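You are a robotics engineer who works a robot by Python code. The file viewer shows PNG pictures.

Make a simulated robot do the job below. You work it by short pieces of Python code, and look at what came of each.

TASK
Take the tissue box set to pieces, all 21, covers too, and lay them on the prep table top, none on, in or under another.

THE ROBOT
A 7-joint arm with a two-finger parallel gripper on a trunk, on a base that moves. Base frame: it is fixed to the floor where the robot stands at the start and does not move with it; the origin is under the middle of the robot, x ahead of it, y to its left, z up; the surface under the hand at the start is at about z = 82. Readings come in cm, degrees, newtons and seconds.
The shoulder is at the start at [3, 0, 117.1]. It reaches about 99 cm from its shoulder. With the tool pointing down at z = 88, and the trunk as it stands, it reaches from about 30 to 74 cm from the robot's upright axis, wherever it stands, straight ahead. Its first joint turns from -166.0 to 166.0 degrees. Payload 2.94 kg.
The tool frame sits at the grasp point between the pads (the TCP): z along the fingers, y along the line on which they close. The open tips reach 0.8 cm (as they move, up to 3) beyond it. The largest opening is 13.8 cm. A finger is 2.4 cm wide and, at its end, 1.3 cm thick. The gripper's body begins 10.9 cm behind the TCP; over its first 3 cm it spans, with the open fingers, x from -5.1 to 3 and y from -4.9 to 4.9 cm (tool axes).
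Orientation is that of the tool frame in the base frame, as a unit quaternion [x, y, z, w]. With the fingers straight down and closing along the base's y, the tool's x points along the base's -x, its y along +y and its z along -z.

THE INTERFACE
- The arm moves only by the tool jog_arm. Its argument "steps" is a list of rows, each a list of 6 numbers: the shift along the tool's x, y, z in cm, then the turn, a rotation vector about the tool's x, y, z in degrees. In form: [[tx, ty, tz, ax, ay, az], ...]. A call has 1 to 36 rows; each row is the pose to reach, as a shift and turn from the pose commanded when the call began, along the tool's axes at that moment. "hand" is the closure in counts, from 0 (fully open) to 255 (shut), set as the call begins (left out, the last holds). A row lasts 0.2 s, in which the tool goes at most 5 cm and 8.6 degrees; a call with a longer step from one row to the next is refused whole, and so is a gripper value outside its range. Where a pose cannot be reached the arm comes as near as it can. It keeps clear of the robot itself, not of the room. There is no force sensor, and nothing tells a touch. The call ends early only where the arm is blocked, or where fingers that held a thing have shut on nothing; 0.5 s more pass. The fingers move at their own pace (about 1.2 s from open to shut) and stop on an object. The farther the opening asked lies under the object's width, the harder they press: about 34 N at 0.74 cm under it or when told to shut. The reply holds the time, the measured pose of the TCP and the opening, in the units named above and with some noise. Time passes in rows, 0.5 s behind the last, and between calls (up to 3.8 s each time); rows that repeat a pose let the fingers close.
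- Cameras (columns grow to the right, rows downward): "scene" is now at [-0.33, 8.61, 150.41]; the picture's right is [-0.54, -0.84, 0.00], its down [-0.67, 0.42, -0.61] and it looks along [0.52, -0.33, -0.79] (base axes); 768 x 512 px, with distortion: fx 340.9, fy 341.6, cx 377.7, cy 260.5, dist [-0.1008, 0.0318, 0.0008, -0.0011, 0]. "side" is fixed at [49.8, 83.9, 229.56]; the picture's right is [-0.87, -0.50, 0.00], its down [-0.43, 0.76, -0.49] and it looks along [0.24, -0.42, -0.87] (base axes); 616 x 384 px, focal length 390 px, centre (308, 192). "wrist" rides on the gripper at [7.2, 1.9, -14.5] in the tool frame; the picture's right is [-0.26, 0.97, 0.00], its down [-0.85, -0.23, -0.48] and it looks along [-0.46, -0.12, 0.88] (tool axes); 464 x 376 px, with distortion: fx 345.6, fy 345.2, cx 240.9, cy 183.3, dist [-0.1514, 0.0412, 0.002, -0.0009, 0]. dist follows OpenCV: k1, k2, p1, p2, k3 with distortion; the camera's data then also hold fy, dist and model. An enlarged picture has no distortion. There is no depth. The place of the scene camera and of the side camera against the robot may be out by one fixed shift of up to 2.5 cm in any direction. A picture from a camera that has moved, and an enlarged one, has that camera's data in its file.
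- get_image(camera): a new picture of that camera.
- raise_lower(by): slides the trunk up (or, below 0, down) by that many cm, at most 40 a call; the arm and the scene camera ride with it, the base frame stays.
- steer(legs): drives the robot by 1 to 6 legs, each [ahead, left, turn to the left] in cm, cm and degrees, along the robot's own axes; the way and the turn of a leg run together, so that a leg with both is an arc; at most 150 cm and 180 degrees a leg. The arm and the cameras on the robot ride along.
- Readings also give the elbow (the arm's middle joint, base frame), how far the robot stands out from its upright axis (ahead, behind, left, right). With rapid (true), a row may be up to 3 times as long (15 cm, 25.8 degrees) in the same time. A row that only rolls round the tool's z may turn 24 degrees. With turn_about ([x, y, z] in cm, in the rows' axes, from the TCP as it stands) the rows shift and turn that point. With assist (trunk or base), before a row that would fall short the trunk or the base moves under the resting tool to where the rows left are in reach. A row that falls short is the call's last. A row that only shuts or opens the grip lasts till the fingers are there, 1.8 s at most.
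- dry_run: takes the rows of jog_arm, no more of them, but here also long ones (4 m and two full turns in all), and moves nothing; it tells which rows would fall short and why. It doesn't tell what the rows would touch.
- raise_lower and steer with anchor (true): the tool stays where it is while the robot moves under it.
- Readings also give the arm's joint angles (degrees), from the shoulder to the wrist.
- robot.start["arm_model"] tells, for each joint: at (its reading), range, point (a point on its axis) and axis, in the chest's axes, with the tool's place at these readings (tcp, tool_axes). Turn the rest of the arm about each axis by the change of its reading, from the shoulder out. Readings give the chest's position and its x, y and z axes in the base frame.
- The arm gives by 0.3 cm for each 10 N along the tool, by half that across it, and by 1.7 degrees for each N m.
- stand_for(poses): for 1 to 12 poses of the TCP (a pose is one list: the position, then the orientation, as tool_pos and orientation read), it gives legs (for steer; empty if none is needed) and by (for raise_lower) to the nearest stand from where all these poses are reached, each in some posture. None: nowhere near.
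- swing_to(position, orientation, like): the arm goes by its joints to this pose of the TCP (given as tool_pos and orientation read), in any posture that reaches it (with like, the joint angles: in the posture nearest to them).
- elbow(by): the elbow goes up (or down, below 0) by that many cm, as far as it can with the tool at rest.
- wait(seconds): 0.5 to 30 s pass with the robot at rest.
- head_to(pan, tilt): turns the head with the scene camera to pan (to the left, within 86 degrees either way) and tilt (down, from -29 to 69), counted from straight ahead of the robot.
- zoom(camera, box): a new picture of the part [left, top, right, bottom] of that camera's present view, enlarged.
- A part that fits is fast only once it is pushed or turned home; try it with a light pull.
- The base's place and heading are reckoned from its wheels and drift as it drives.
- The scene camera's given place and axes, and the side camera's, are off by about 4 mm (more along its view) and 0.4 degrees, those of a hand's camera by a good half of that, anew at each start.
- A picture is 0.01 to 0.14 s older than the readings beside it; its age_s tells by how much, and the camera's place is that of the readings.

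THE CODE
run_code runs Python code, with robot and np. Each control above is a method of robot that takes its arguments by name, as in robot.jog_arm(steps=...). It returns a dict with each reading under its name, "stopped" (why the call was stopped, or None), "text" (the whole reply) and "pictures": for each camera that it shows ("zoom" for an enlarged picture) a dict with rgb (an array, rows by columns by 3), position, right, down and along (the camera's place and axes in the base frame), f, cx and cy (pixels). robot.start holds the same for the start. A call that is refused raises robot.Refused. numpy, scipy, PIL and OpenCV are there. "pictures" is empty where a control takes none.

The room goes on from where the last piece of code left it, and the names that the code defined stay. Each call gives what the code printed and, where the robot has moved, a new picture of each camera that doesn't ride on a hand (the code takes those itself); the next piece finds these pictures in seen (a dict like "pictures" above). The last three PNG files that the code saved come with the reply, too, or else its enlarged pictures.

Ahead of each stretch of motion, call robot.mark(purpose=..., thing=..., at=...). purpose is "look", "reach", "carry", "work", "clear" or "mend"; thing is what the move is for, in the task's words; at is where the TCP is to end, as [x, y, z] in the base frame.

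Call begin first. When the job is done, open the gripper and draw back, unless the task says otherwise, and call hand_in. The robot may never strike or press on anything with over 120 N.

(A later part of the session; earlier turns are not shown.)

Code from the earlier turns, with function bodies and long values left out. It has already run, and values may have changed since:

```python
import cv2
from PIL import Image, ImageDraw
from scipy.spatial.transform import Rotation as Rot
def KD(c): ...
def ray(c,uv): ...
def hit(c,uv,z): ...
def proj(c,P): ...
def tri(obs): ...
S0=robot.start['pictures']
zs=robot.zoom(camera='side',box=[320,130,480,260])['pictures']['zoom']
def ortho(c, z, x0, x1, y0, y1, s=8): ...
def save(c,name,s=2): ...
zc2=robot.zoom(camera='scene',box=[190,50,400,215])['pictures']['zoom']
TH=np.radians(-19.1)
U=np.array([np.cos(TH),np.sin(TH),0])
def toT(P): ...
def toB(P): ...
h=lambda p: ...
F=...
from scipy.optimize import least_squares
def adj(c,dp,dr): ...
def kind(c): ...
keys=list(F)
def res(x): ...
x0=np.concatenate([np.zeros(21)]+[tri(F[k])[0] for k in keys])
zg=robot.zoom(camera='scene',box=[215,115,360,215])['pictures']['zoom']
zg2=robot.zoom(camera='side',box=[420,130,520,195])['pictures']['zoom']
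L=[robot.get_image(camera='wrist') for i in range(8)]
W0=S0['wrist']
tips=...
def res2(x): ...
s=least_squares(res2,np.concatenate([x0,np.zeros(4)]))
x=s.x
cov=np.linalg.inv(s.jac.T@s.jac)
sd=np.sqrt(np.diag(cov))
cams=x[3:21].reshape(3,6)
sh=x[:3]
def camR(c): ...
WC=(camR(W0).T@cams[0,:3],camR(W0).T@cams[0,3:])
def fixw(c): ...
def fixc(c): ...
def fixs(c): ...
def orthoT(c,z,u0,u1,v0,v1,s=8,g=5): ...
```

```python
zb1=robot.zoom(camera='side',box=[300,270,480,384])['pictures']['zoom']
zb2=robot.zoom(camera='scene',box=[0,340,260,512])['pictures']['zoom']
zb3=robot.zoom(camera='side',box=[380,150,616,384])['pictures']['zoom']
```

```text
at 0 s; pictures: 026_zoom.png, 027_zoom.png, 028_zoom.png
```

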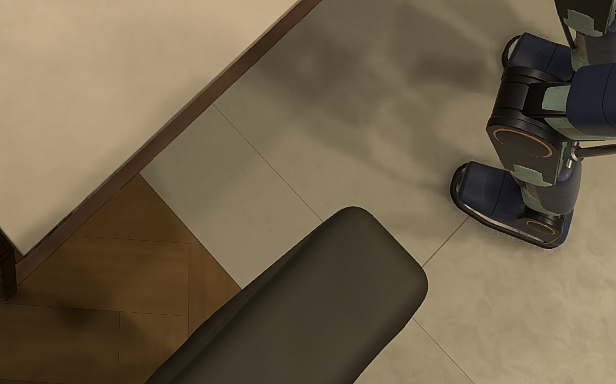

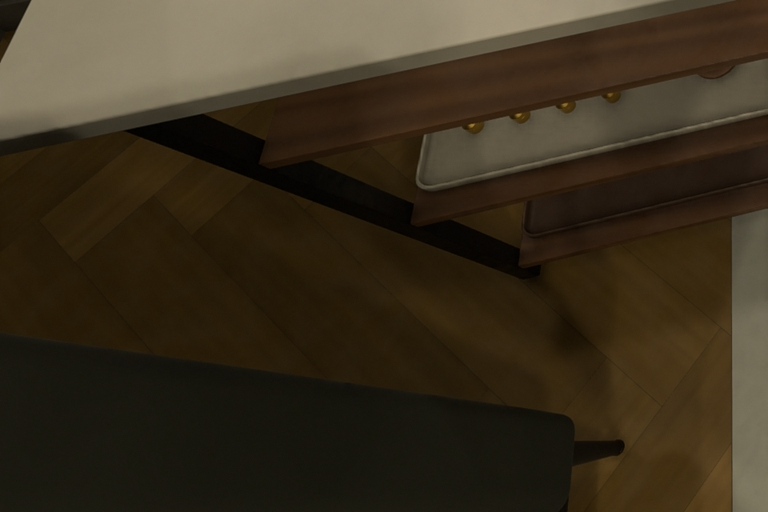

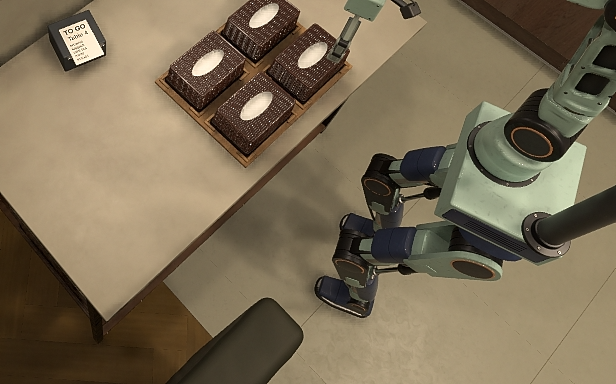

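```python
p,e=tri([(fixs(zb1),[356,207]),(fixc(zb2),[571,418])]);print(toT(p),e)
p,e=tri([(fixs(zb1),[427,282]),(fixc(zb2),[567,505])]);print(toT(p),e)
print('seat leg',toT(hit(fixc(zb2),[[620,446]],0)))
print('table leg',toT(hit(fixc(zb2),[[535,276]],0)))
print('counter',toT(hit(fixc(S0['scene']),[[590,300],[740,510]],0)),toT(hit(fixc(S0['scene']),[[701,165],[768,215]],90)))
AM=robot.start['arm_model']
Q0=np.array(AM['at']);PT=np.array(AM['point']);AX=np.array(AM['axis']);AX/=np.linalg.norm(AX,axis=1,keepdims=True);RG=np.array(AM['range'])
def rodr(a,t):
    K=np.array([[0,-a[2],a[1]],[a[2],0,-a[0]],[-a[1],a[0],0]]);return np.eye(3)+np.sin(t)*K+(1-np.cos(t))*K@K
def fk(q):
    R=np.eye(3);t=np.zeros(3);pts=[];axs=[]
    for i in range(7):
        pts.append(R@PT[i]+t);axs.append(R@AX[i])
        Ri=rodr(AX[i],np.radians(q[i]-Q0[i]));t=t+R@(PT[i]-Ri@PT[i]);R=R@Ri
    return R@np.array(AM['tcp'])+t,R@np.array(AM['tool_axes']).T,np.array(pts),np.array(axs)
# yaw: table-frame heading of the tool's -x ; tilt: fingers lean toward that heading
def ori(yaw,tilt=0):
    return Rot.from_euler('z',yaw+np.degrees(TH),degrees=True)*Rot.from_euler('y',180-tilt,degrees=True)
cmdP=np.array([43.18,-2.49,115.72]);cmdR=Rot.from_quat([0,1,0,0])
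def row(P,R,P0=None,R0=None):
    P0=cmdP if P0 is None else P0;R0=cmdR if R0 is None else R0
    return [float(a) for a in list(R0.inv().apply(P-P0))+list(np.degrees((R0.inv()*R).as_rotvec()))]
for name,seq in dict(a=[((47.3,5.2,100),91,0),((47.3,5.2,88),91,0),((47.3,5.2,100),91,0),((72,0,100),0,0),((72,0,85),0,0)],
                b=[((47.3,5.2,100),91,45),((47.3,5.2,88),91,45),((47.3,5.2,100),91,45),((88,-20,98),0,45),((88,-20,86),0,45)],
                c=[((47.3,5.2,100),-89,55),((47.3,5.2,88),-89,55),((47.3,5.2,100),-89,55),((91,-24,98),0,55),((91,-24,86),0,55)]).items():
    r=robot.dry_run(steps=[row(toB(p),ori(y,t)) for p,y,t in seq]);print(name,r['text'])
print(robot.stand_for(poses=[list(toB((44,75,85)))+list(ori(90,0).as_quat()),list(toB((47,26,85)))+list(ori(90,0).as_quat())])['text'])
```

```text
[12.92 48.76 59.89] [1.7554267824444134, 1.7554267824444223]
[ 4.33 48.5  61.33] [0.9823305372344417, 0.9823305372344345]
seat leg [[15.81 68.85  0.  ]]
table leg [[39.96 82.53  0.  ]]
counter [[  58.03 -120.99    0.  ]
 [ -36.12 -122.7     0.  ]] [[  55.59 -109.36   90.  ]
 [  32.85 -109.17   90.  ]]
a every row is in reach
b every row is in reach
c would fall short: row 5 (row 5: the arm is stretched; short by 4.0 cm and 0.0 degrees; the last pose is in reach with the trunk moved by -5.0 cm; with assist the robot looks for a place from which the rows are in reach)
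legs: [[15.0, 22.5, 0.0]]
by: 0.0
at 0 s; pictures: scene, side
```

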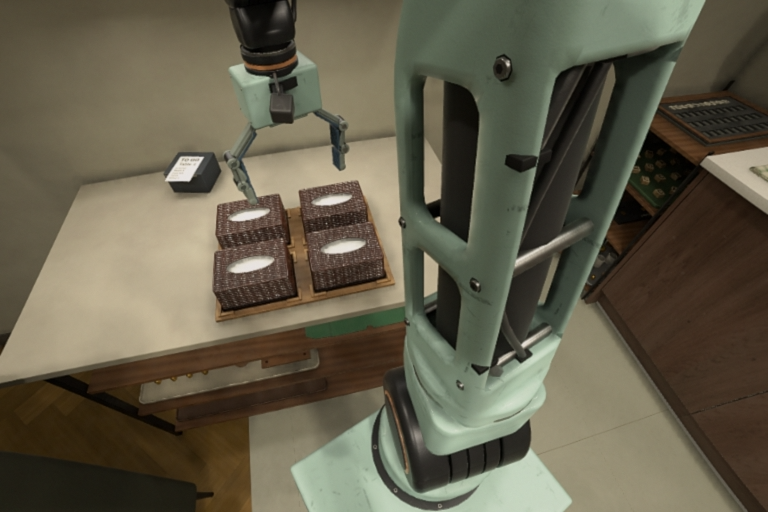

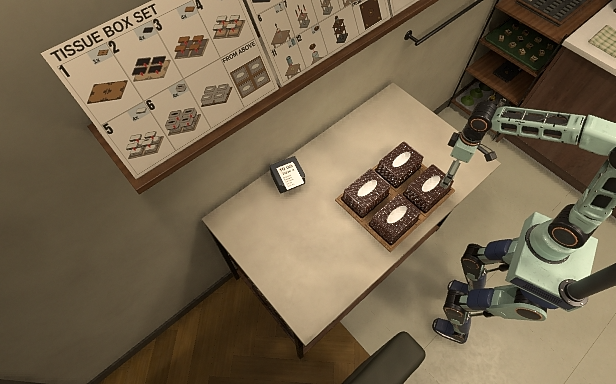

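```python
a=robot.zoom(camera='side',box=[160,5,250,61])['pictures']['zoom']
b=robot.zoom(camera='side',box=[118,105,208,161])['pictures']['zoom']
c=robot.zoom(camera='side',box=[110,20,200,82])['pictures']['zoom']
save(a,'a.png',3);save(b,'b.png',3);save(c,'c.png',2)
```

```text
at 0 s; pictures: a.png, b.png, c.png
```

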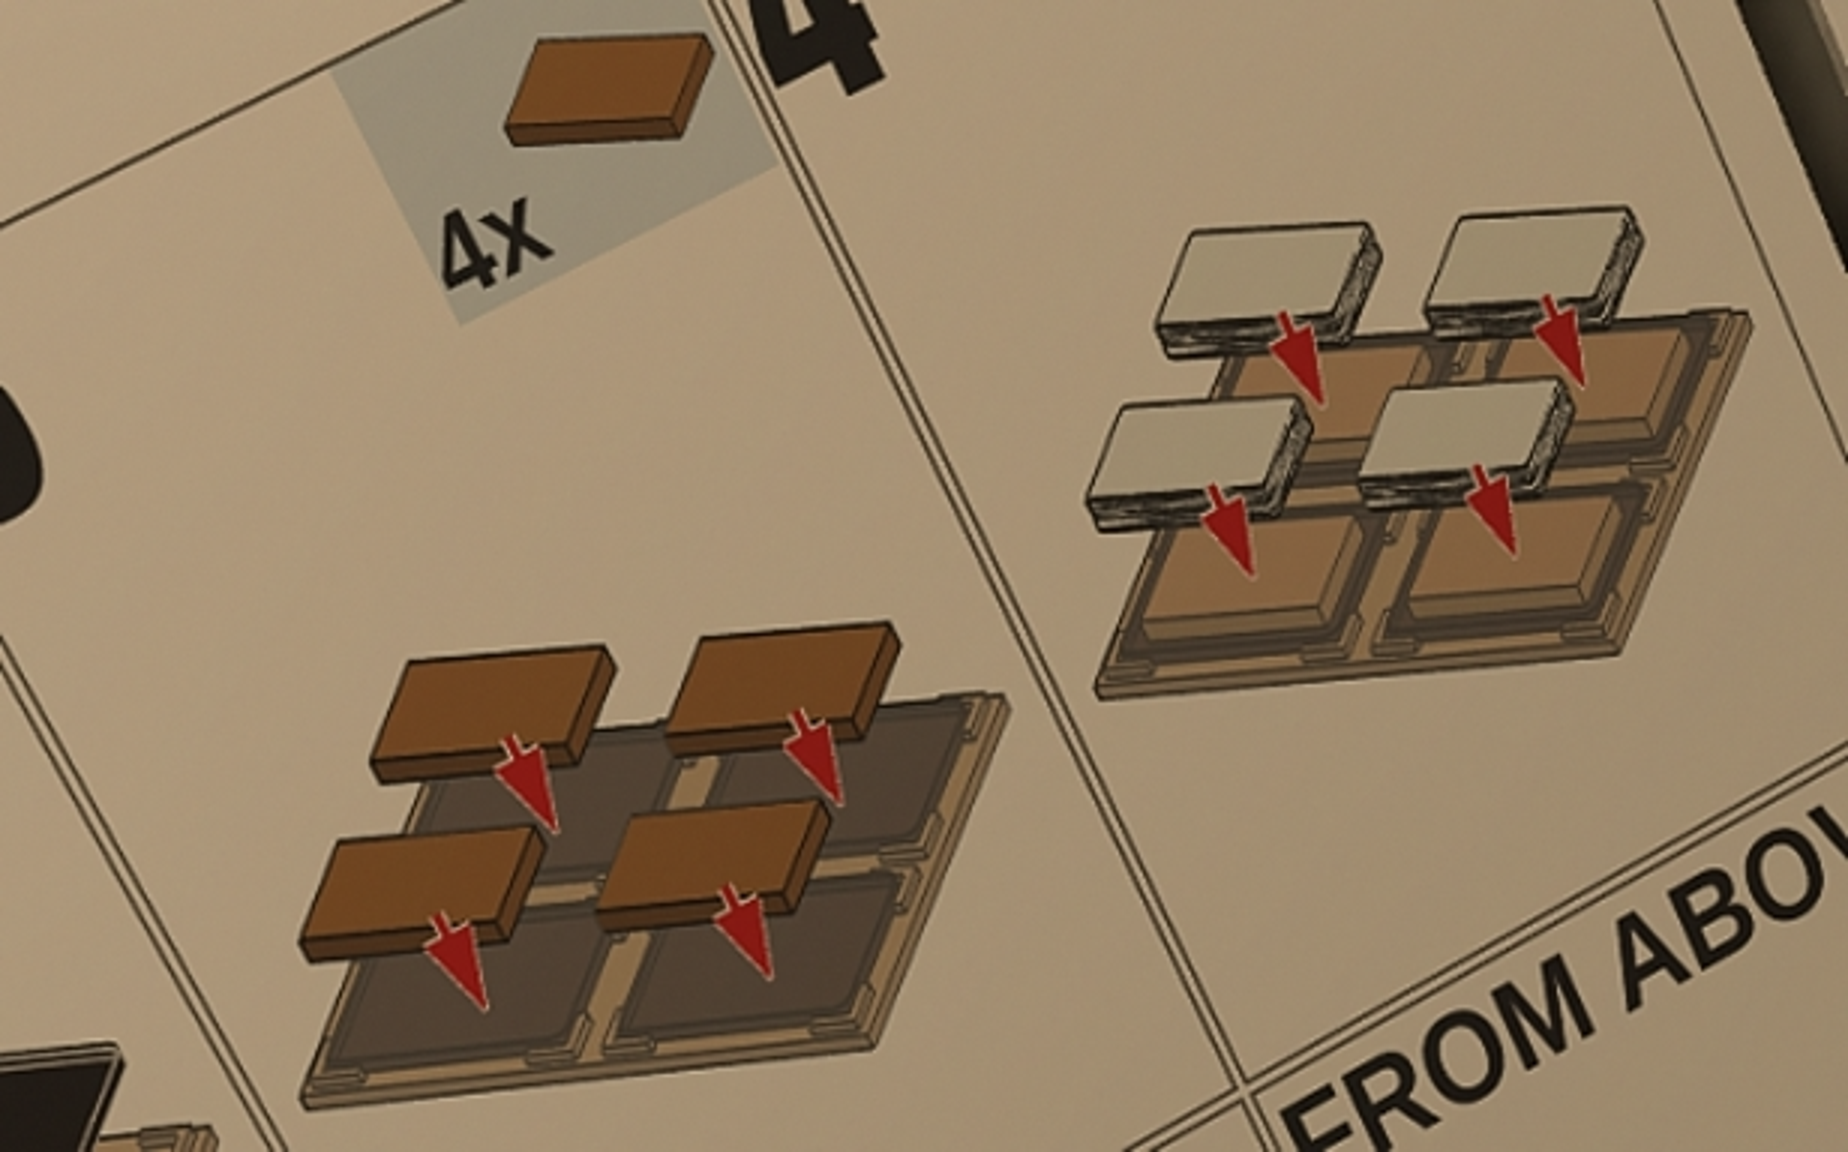

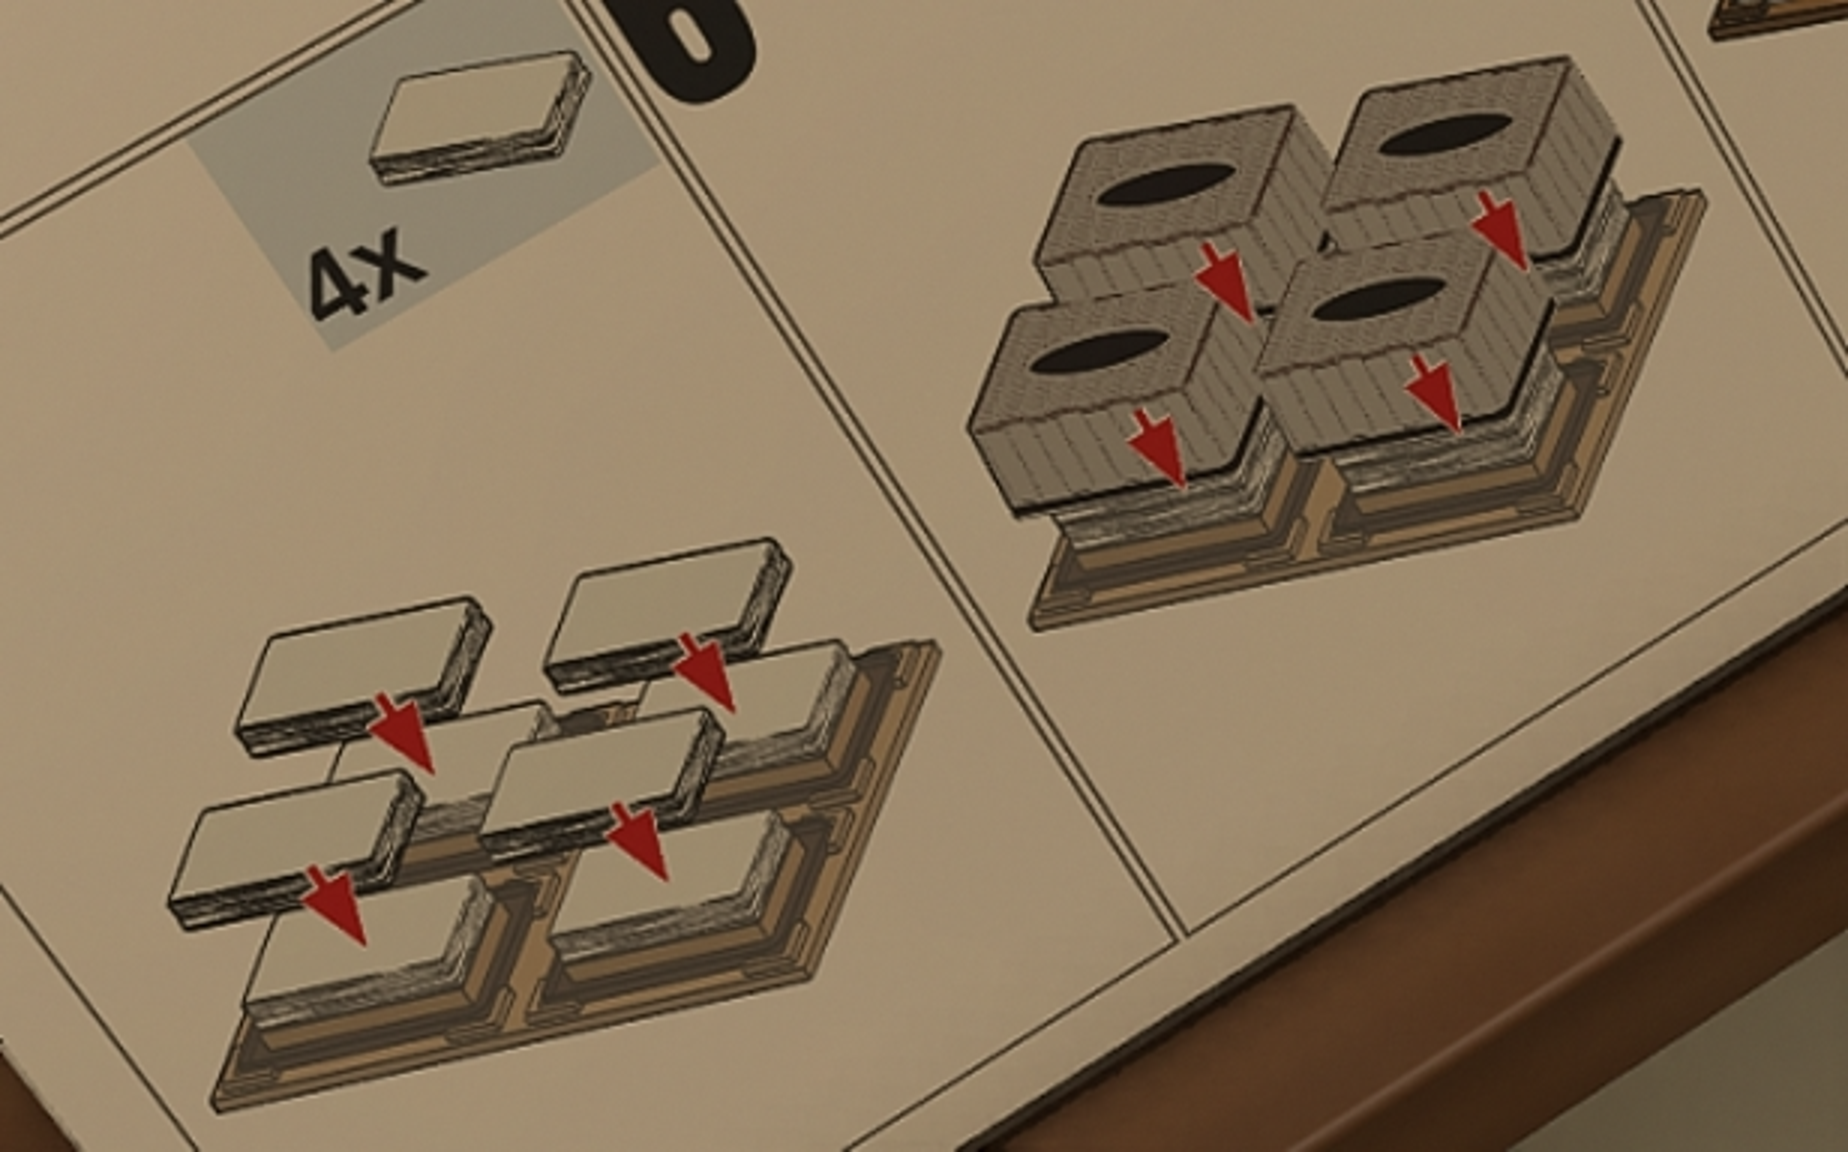

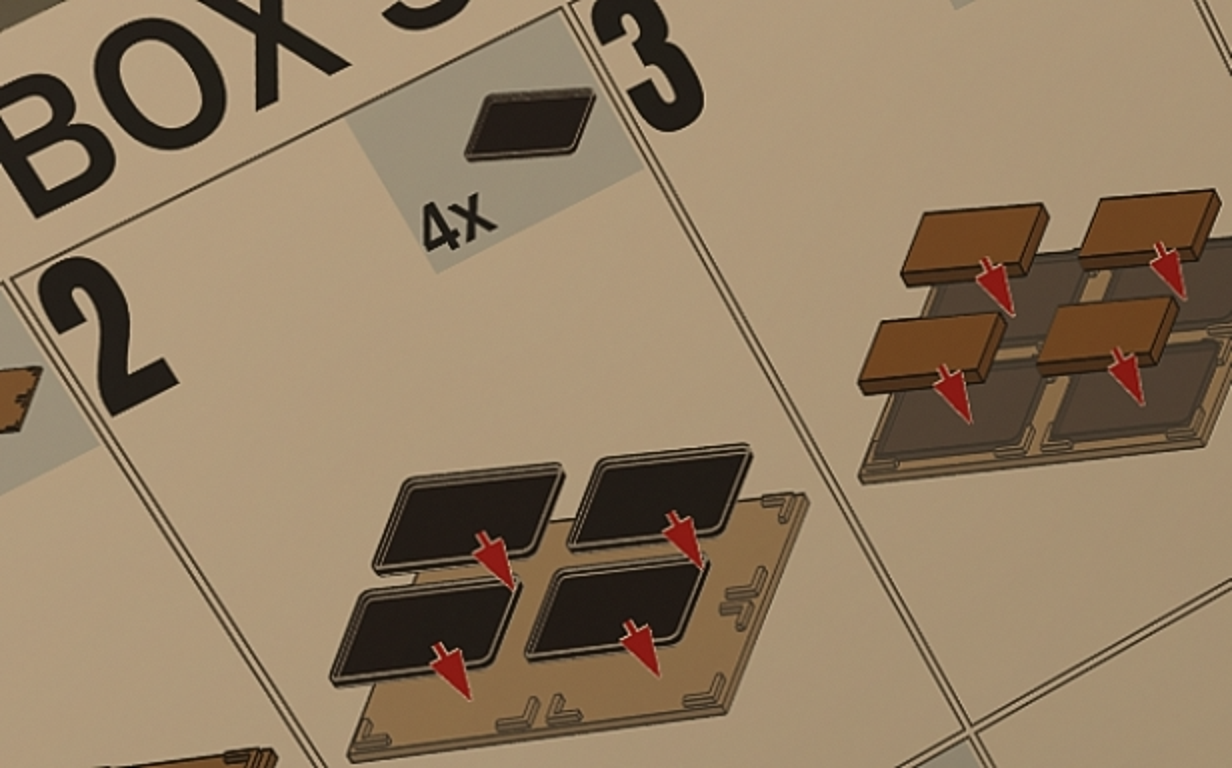

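```python
print('front edge wrist',toT(hit(fixw(W0),[h([100,17]),h([450,25]),h([720,50]),h([900,73])],82)))
print('tab',toT(hit(fixs(S0['side']),[[201,218],[304,345],[393,83],[501,163]],82)))
print('tab FR corner',toT(hit(fixs(zg2),[h([978,394])],82)))
print('back edge',toT(hit(fixc(zg),[h([100,484]),h([800,386]),h([1500,293])],82)))
print('printer',toT(hit(fixc(zc2),[[27,440],[142,443],[175,378]],82)))
print('tray',toT(hit(fixs(zs),[[280,356],[471,177],[117,206]],82.8)))
SZ=dict(cover=(16.8,12.2),base=(16.8,12.2),small=(13.6,8.9))
LAY=[('cover',83.5,-24.5,0),('cover',91.4,-3,0),('cover',91.4,12.5,0),('cover',91.4,28,0),
('base',45.4,-24.7,0),('base',64.2,-24.7,0),('base',43,47.3,90),('base',58.2,47.3,90),
('small',44,-11.2,0),('small',59.5,-11.2,0),('small',75,-11.2,0),('small',77.2,2.7,90),('small',77,18,90),('small',76.8,33.3,90),
('small',71.8,48.8,90),('small',41.5,64.5,90),('small',53.5,64.5,90),('small',65.5,64.5,90),('small',44,78.5,0)]
def rect(u,v,yaw,L,W):
    a=np.array([np.cos(np.radians(yaw)),np.sin(np.radians(yaw))]);b=np.array([-a[1],a[0]])
    return np.array([[u,v]+i*a*L/2+j*b*W/2 for i,j in((1,1),(1,-1),(-1,-1),(-1,1))])
zt=robot.zoom(camera='side',box=[190,70,520,355])['pictures']['zoom']
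im=orthoT(fixs(zt),82,25,110,-40,92,8,10)
for k,u,v,y in LAY:
    p=rect(u,v,y,*SZ[k]);cv2.polylines(im,[np.int32(np.stack([(92-p[:,1])*8,(110-p[:,0])*8],1))],True,(255,0,0) if k!='small' else (255,255,255),1)
Image.fromarray(im).save('a.png')
```

```text
front edge wrist [[ 35.25 -14.47  82.  ]
 [ 35.11   8.97  82.  ]
 [ 35.09  26.88  82.  ]
 [ 34.94  40.04  82.  ]]
tab [[101.44  84.45  82.  ]
 [ 35.65  84.79  82.  ]
 [100.68 -32.    82.  ]
 [ 35.27 -32.46  82.  ]]
tab FR corner [[ 35.29 -32.2   82.  ]]
back edge [[100.7   39.03  82.  ]
 [100.93  15.75  82.  ]
 [100.87  -8.97  82.  ]]
printer [[88.49 52.69 82.  ]
 [85.27 41.05 82.  ]
 [95.63 38.24 82.  ]]
tray [[39.5  36.   82.8 ]
 [39.98 -5.28 82.8 ]
 [70.54 36.83 82.8 ]]
at 0 s; pictures: a.png
```

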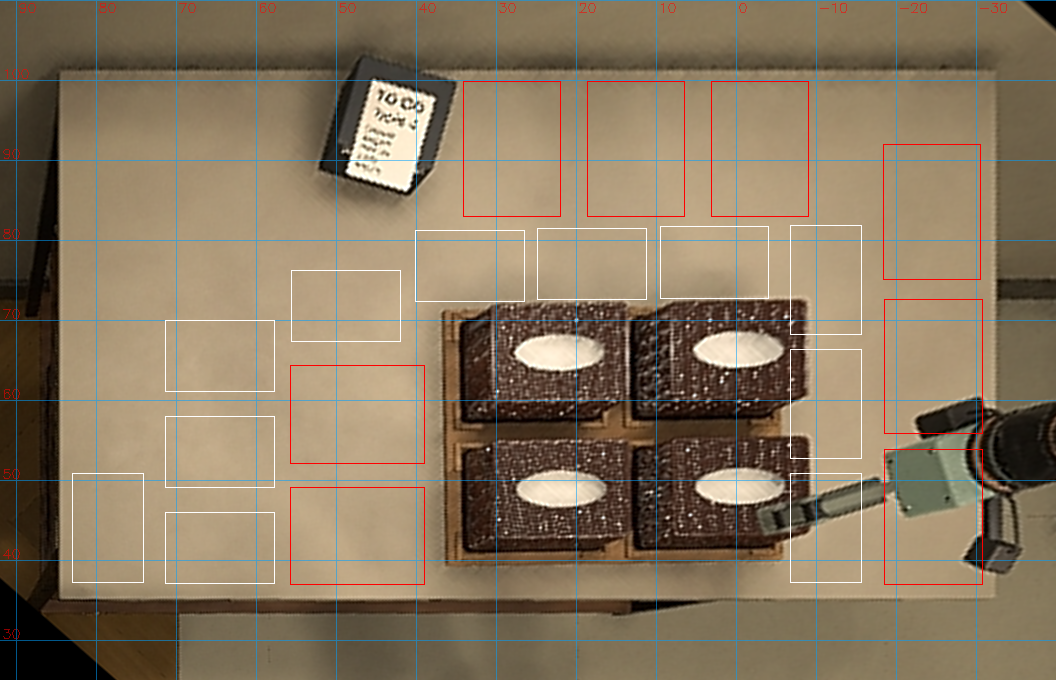

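```python
d=toB((4.8,15.5,0));th=np.radians(-19.1)
leg=Rot.from_euler('z',-th/2).apply(d)/(np.sin(th/2)/(th/2))
robot.mark(purpose='reach',thing='tissue box cover',at=[float(a) for a in toB((48,13,115.7))])
r=robot.steer(legs=[[float(leg[0]),float(leg[1]),-19.1]]);print(r['text'])
r=robot.head_to(pan=0,tilt=50);print(r['text'])
last=r
W1=robot.get_image(camera='wrist')['pictures']['wrist'];print({a:b for a,b in W1.items() if a!='rgb'})
Image.fromarray(orthoT(fixw(W1),90.8,36,75,-8,40,20)).save('a.png');save(W1,'b.png')
```

```text
clock: 1.9
tool_pos: [49.45, -3.92, 115.73]
orientation: [0.167, 0.986, 0.0, 0.0]
grip_width: 13.78
joint angles: [17.8, 5.1, 15.1, 106.8, -1.4, 68.3, -2.2]
elbow: [18.32, 8.57, 152.76]
trunk travel left (down, up): [-39.1, 6.3]
robot x, y, heading: [9.66, 12.46, -19.2]
stands out: [48.3, 28.3, 28.3, 28.3]
chest position: [9.51, 12.53, 117.2]
chest axes: [[0.9443, -0.329, 0.0002], [0.329, 0.9443, 0.0003], [-0.0003, -0.0002, 1.0]]
head pan, tilt: [-32.5, 52.2]
clock: 3.3
tool_pos: [49.49, -3.87, 115.72]
orientation: [0.167, 0.986, 0.0, 0.0]
grip_width: 13.78
joint angles: [17.8, 5.0, 15.1, 106.8, -1.4, 68.3, -2.2]
elbow: [18.32, 8.57, 152.76]
trunk travel left (down, up): [-39.1, 6.3]
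robot x, y, heading: [9.67, 12.48, -19.2]
stands out: [48.3, 28.3, 28.3, 28.3]
chest position: [9.55, 12.57, 117.2]
chest axes: [[0.9443, -0.3292, 0.0], [0.3292, 0.9443, 0.0], [0.0, 0.0, 1.0]]
head pan, tilt: [-0.1, 50.1]
{'position': array([ 43.44,   0.28, 130.2 ]), 'right': array([ 0.57,  0.82, -0.  ]), 'down': array([ 0.73, -0.5 ,  0.47]), 'along': array([ 0.39, -0.27, -0.88]), 'f': 345.6, 'cx': 240.9, 'cy': 183.3, 'fy': 345.2, 'dist': array([-0.15,  0.04,  0.  , -0.  ,  0.  ]), 'model': 'radial', 'age_s': 0.049}
at 3 s; pictures: scene, side, a.png, b.png
```

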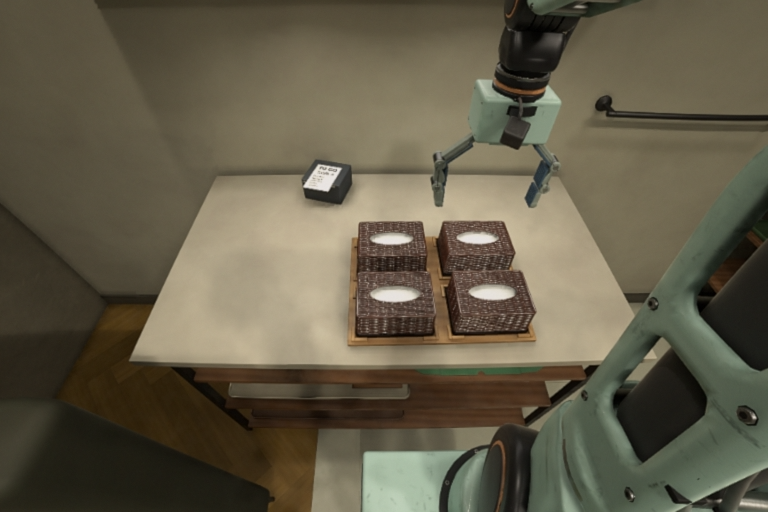

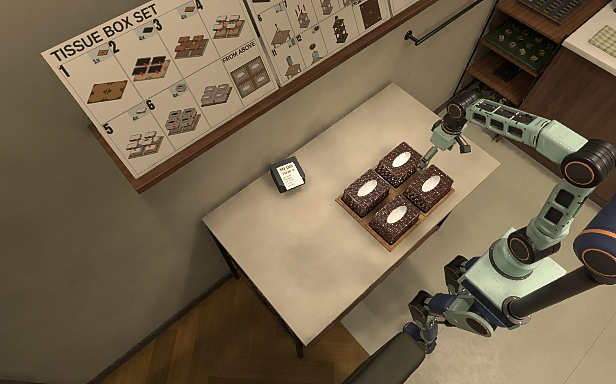

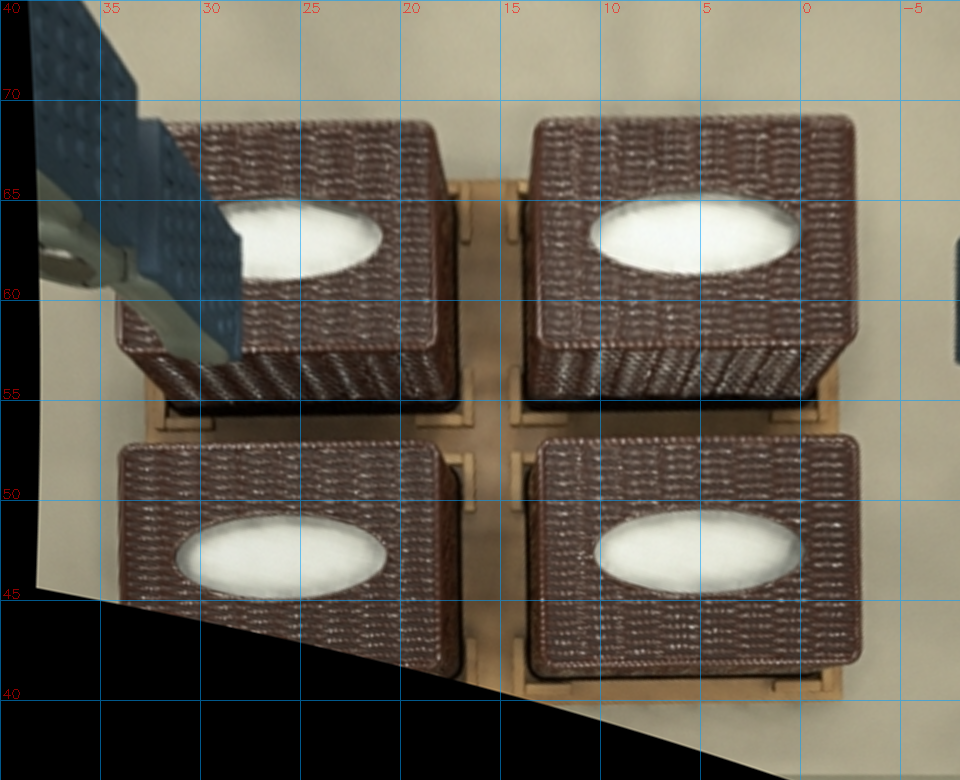

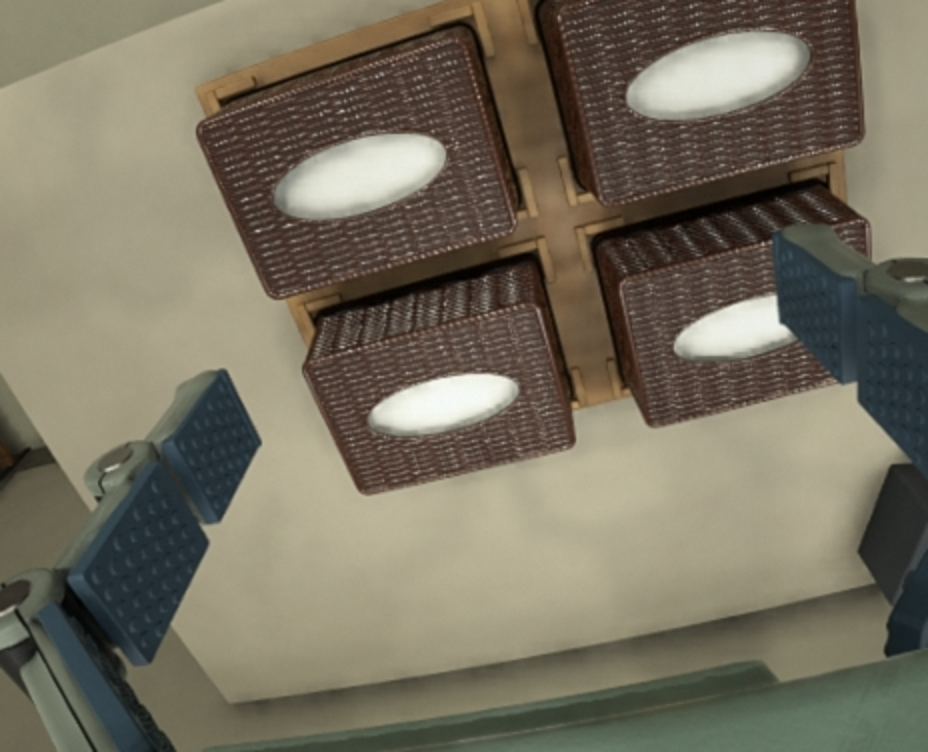

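```python
C0=S0['scene']
CC=(camR(C0).T@cams[1,:3],camR(C0).T@cams[1,3:])
def fixc(c): return adj(c,camR(c)@CC[0]+SHC,camR(c)@CC[1])
SHC=sh.copy()
e1=robot.zoom(camera='scene',box=[340,295,450,365])['pictures']['zoom']
e2=robot.zoom(camera='scene',box=[335,205,555,355])['pictures']['zoom']
def gam(c,g=0.55): return (255*(c['rgb']/255.)**g).astype(np.uint8)
save(gam(e1),'a.png')
Image.fromarray(orthoT(fixc(e2),90.8,36,75,-8,40,20)).save('b.png')
print(toT(e1['position']),toT(fixc(e1)['position']))
```

```text
[  6.31  28.58 150.76] [  6.54  30.02 150.31]
at 3 s; pictures: a.png, b.png
```

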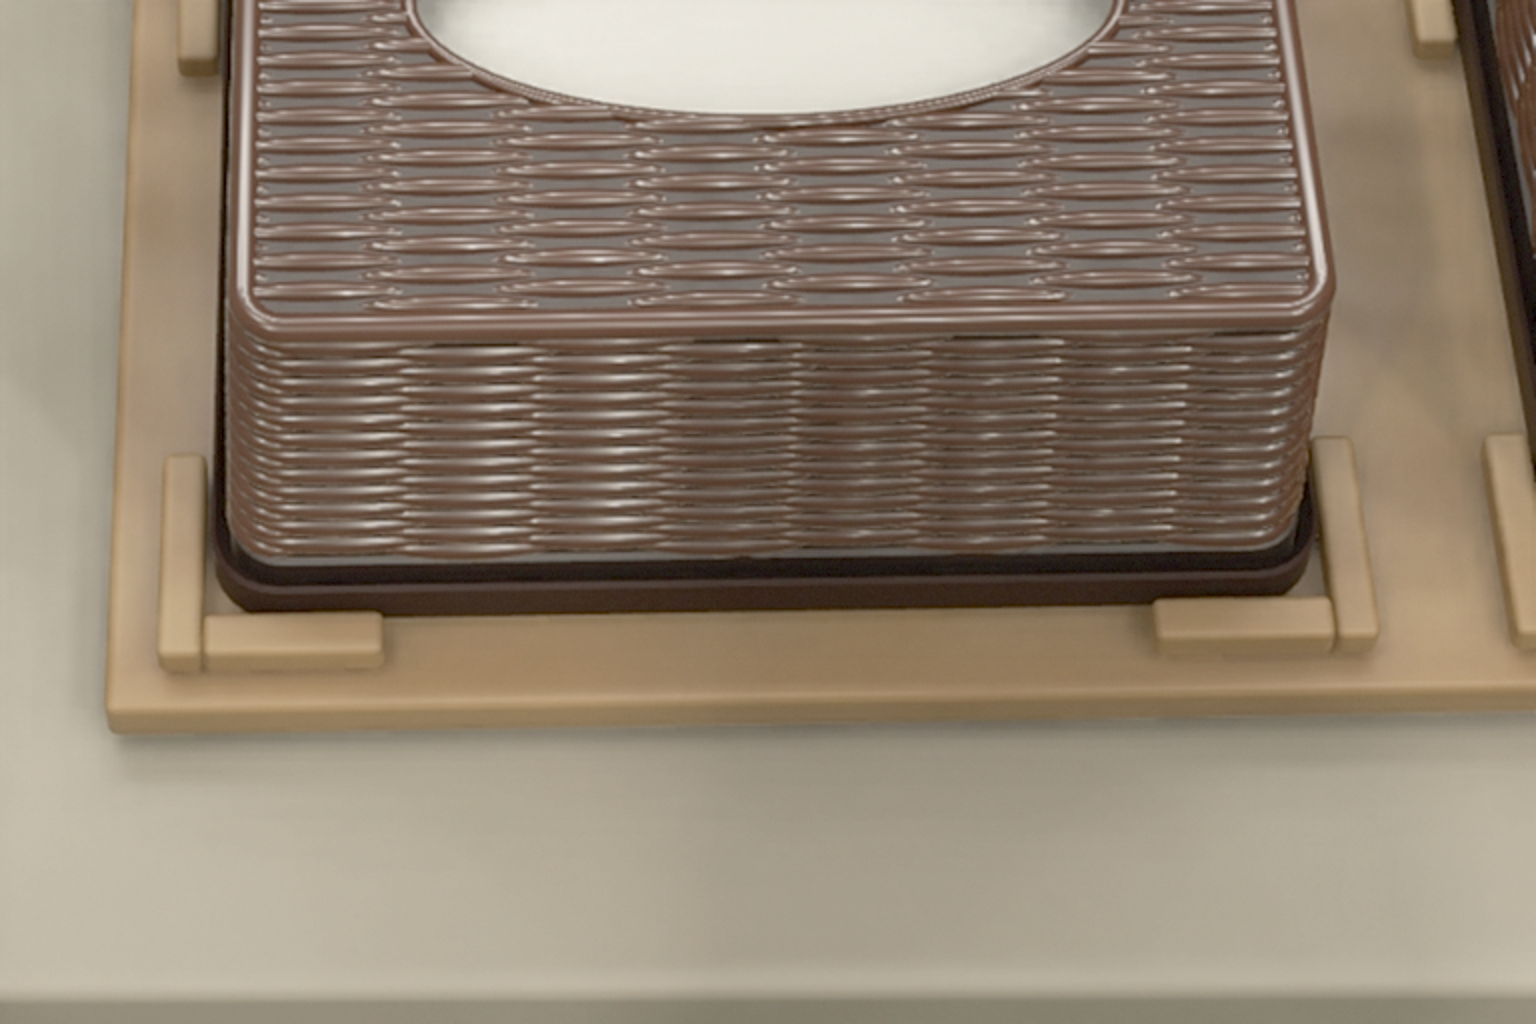

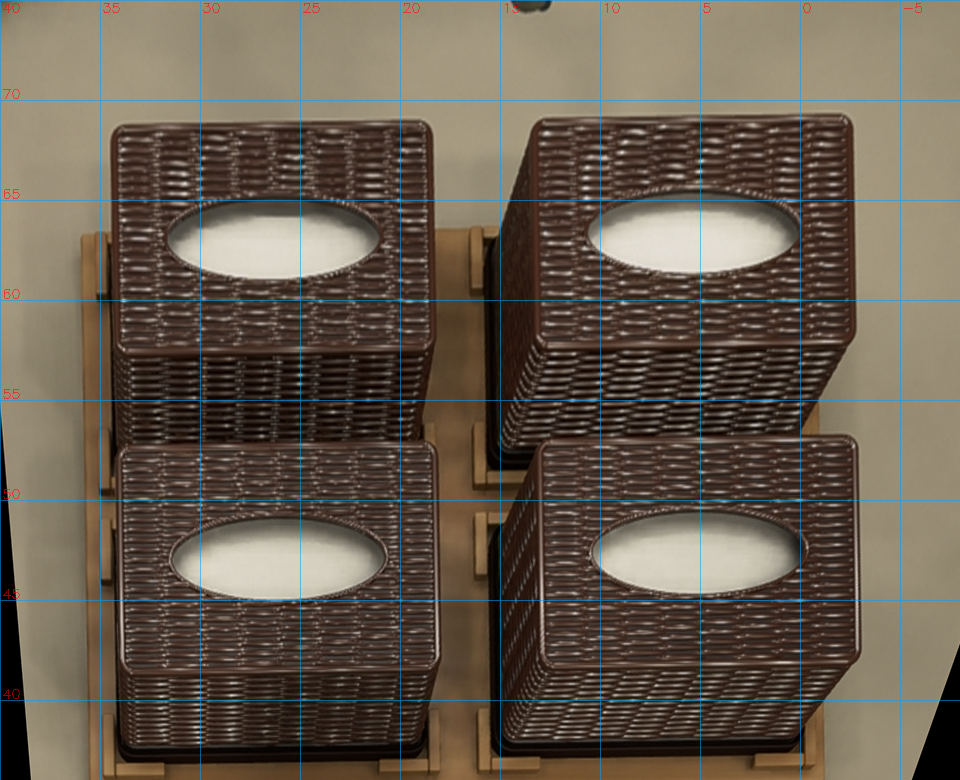

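```python
def hitU(c,uv,u):
    d=ray(c,uv);o=np.array(c['position']);return toT(o+d*((u-o@U)/(d@U))[:,None])
c=fixc(e1)
p=toT(hit(c,[h([800,722])],82));print('tray foot',p, hitU(c,[h([800,695])],p[0,0]))
p=toT(hit(c,[h([800,609])],82.8));print('base foot',p, hitU(c,[h([800,586]),h([800,577])],p[0,0]))
print('cover',hitU(c,[h([800,y]) for y in (577,559,553,320)],41.35))
p=toT(hit(c,[h([300,668])],82.8));print('bracket',p, hitU(c,[h([300,651])],p[0,0]))
print('edge',toT(hit(c,[h([800,997])],82)))
def ext(w): return 3.0-10*(1-np.sqrt(1-((w/2-0.6)/10)**2))
def cnt(w): return int(np.clip(round(255*(1-w/13.8)),0,255))
cur=np.array(list(toT([49.47,-3.9,115.72]))+[-0.1,0.])   # u,v,z,yaw,tilt
def setcmd(s):
    global cur,cmdP,cmdR
    cur=np.array(s,float);cmdP=toB(cur[:3]);cmdR=ori(cur[3],cur[4])
setcmd(cur)
def seglen(d,VM=4.4,WM=7.8):
    d=np.atleast_2d(d);return np.maximum(np.linalg.norm(d[:,:3],axis=1)/VM,np.hypot(d[:,3],d[:,4])/WM)
def plan(wps,start=None,blend=3.0,acc=0.3,dec=0.2):
    P=[np.array(cur if start is None else start,float)]+[np.array(w,float) for w in wps]
    bl=blend if hasattr(blend,'__len__') else [blend]*(len(P)-2)
    pts=[P[0]]
    for i in range(1,len(P)-1):
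        a=P[i-1]-P[i];b=P[i+1]-P[i];la=seglen(a)[0]*4.4;lb=seglen(b)[0]*4.4
        ba,bb=bl[i-1] if hasattr(bl[i-1],'__len__') else (bl[i-1],bl[i-1])
        A=P[i]+a*min(ba/la,0.9 if i==1 else 0.5);B=P[i]+b*min(bb/lb,0.9 if i==len(P)-2 else 0.5)
        pts+=list(np.linspace(pts[-1],A,60)[1:])
        pts+=[(1-t)**2*A+2*t*(1-t)*P[i]+t*t*B for t in np.linspace(0,1,40)[1:]]
    pts+=list(np.linspace(pts[-1],P[-1],60)[1:]);pts=np.array(pts)
    keep=np.r_[True,seglen(np.diff(pts,axis=0))>1e-7];pts=pts[keep]
    D=np.diff(pts,axis=0);ds=seglen(D)
    T=D[:,:3]/4.4/ds[:,None];k=np.r_[0,np.linalg.norm(np.diff(T,axis=0),axis=1)/(0.5*(ds[1:]+ds[:-1])),0]
    v=np.minimum(1,np.sqrt(0.45/np.maximum(k,1e-6)));v[0]=0.05;v[-1]=0.02
    for i in range(1,len(v)): v[i]=min(v[i],np.sqrt(v[i-1]**2+2*acc*ds[i-1]))
    for i in range(len(v)-2,-1,-1): v[i]=min(v[i],np.sqrt(v[i+1]**2+2*dec*ds[i]))
    t=np.r_[0,np.cumsum(ds/(0.5*(v[1:]+v[:-1])))];n=int(np.ceil(t[-1]))
    tt=np.linspace(0,t[-1],n+1)[1:]
    return np.stack([np.interp(tt,t,pts[:,j]) for j in range(5)],1)
def rows(S): return [row(toB(s[:3]),ori(s[3],s[4])) for s in S]
def report(r):
    Rm=Rot.from_quat(r['orientation']);e=np.degrees((Rm*cmdR.inv()).as_rotvec())
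    print('t',r['clock'],'cmd',cur,'err',toT(r['tool_pos'])-cur[:3],'rot',toT(e),'w',r['grip_width'],'q',r['joint angles'],'chest z',r['chest position'][2],'stop',r['stopped'])
def go(wps,hand=None,pre=0,**kw):
    global last
    S=plan(wps,**kw)
    if pre: S=np.vstack([[cur]*pre,S])
    assert len(S)<=36,len(S)
    d=robot.dry_run(steps=rows(S))['text']
    assert d.startswith('every row'),d
    r=robot.jog_arm(steps=rows(S),**({} if hand is None else dict(hand=int(hand))))
    setcmd(S[-1]);last=r;report(r)
    assert r['stopped'] is None,r['text']
    return r
def grip(c):
    global last
    r=robot.jog_arm(steps=[[0]*6],hand=int(c));last=r;report(r);return r
def tcp(u,v,ztip,yaw,tilt,d,w):
    # TCP for finger-tip centre at height ztip, d cm off the piece's centre toward the wrist
    hd=np.array([np.cos(np.radians(yaw)),np.sin(np.radians(yaw))]);t=np.radians(tilt);e=ext(w)
    p=np.array([u,v])-hd*(d+e*np.sin(t));return np.array([p[0],p[1],ztip+e*np.cos(t),yaw,tilt])
def up(s,dz): s=np.array(s,float);s[2]+=dz;return s
def atz(s,z): s=np.array(s,float);s[2]=z;return s
def mark(p,t,s): robot.mark(purpose=p,thing=t,at=[round(float(a),1) for a in toB(s[:3])])
BOX=dict(FR=(47.38,5.1),FL=(47.08,26.05),BR=(63.38,5.3),BL=(63.08,26.3));YAW=90.85
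G=tcp(*BOX['BR'],86.8,YAW,40,0.5,11.6);Pl=tcp(83.5,-24.6,86.8-1.4,0,40,0.5,11.6)
print(G,Pl,len(plan([up(G,8)])),len(plan([up(G,12),up(Pl,12),Pl],start=G)))
print(robot.dry_run(steps=rows([up(G,8),G,up(G,12),up(Pl,12),Pl]))['text'])
for s in [tcp(91.4,-3,85.4,0,35,.5,11.6),tcp(64.2,-24.9,82.1,0,0,0,12.2),tcp(77.2,2.5,82.5,91,0,-2,9),tcp(77,18,82.5,91,0,0,9),tcp(76.8,33.1,82.5,91,15,1.5,9),tcp(78.4,59,83,0,28,3,9),tcp(65.3,64.3,83,90,18,2,9),tcp(44,78.3,82.7,0,12,1,9)]:
    print(s,robot.dry_run(steps=rows([up(s,8),s]))['text'])
```

```text
tray foot [[39.44 25.46 82.  ]] [[39.44 25.5  82.94]]
base foot [[40.97 25.43 82.8 ]] [[40.97 25.47 83.57]
 [40.97 25.48 83.87]]
cover [[41.35 25.43 83.13]
 [41.35 25.46 83.73]
 [41.35 25.47 83.92]
 [41.35 25.8  91.  ]]
bracket [[39.98 33.27 82.8 ]] [[39.98 33.25 83.38]]
edge [[34.99 25.64 82.  ]]
[63.4   3.81 87.98 90.85 40.  ] [ 82.01 -24.6   86.58   0.    40.  ] 17 24
every row is in reach
[90.02 -3.   86.66  0.   35.  ] every row is in reach
[ 64.2  -24.9   83.45   0.     0.  ] every row is in reach
[77.17  4.5  84.71 91.    0.  ] every row is in reach
[77.   18.   84.71 91.    0.  ] every row is in reach
[76.84 31.03 84.63 91.   15.  ] every row is in reach
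[74.36 59.   84.95  0.   28.  ] every row is in reach
[65.3  61.62 85.1  90.   18.  ] every row is in reach
[42.54 78.3  84.86  0.   12.  ] every row is in reach
at 3 s; pictures: scene, side
```

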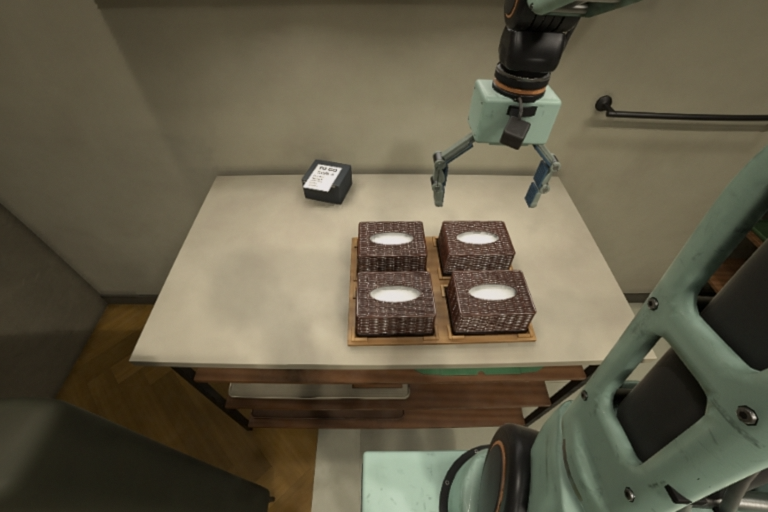

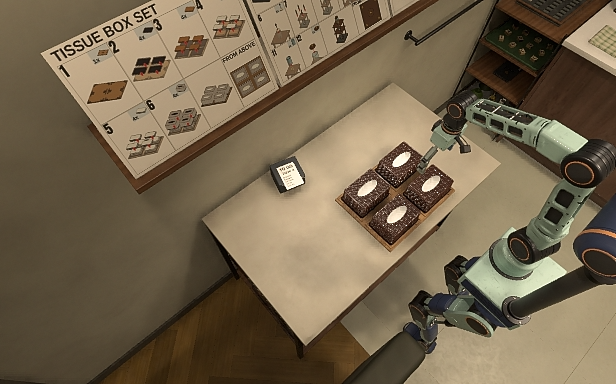

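```python
mark('reach','rear right cover',G)
go([up(G,7.5)],hand=cnt(13.3))
def wr(): return robot.get_image(camera='wrist')['pictures']['wrist']
W2=wr()
Image.fromarray(orthoT(fixw(W2),90.8,45,75,-8,37,22)).save('a.png');save(W2,'b.png')
save(robot.zoom(camera='side',box=[360,110,460,190])['pictures']['zoom'],'c.png')
```

```text
t 7.2 cmd [63.4   3.81 95.48 90.85 40.  ] err [ 0.05 -0.16 -0.  ] rot [0.03 0.04 0.08] w 13.3 q [41.7, 60.5, 27.3, 67.5, 12.6, 73.7, -120.2] chest z 117.2 stop None
at 7 s; pictures: scene, side, a.png, b.png, c.png
```

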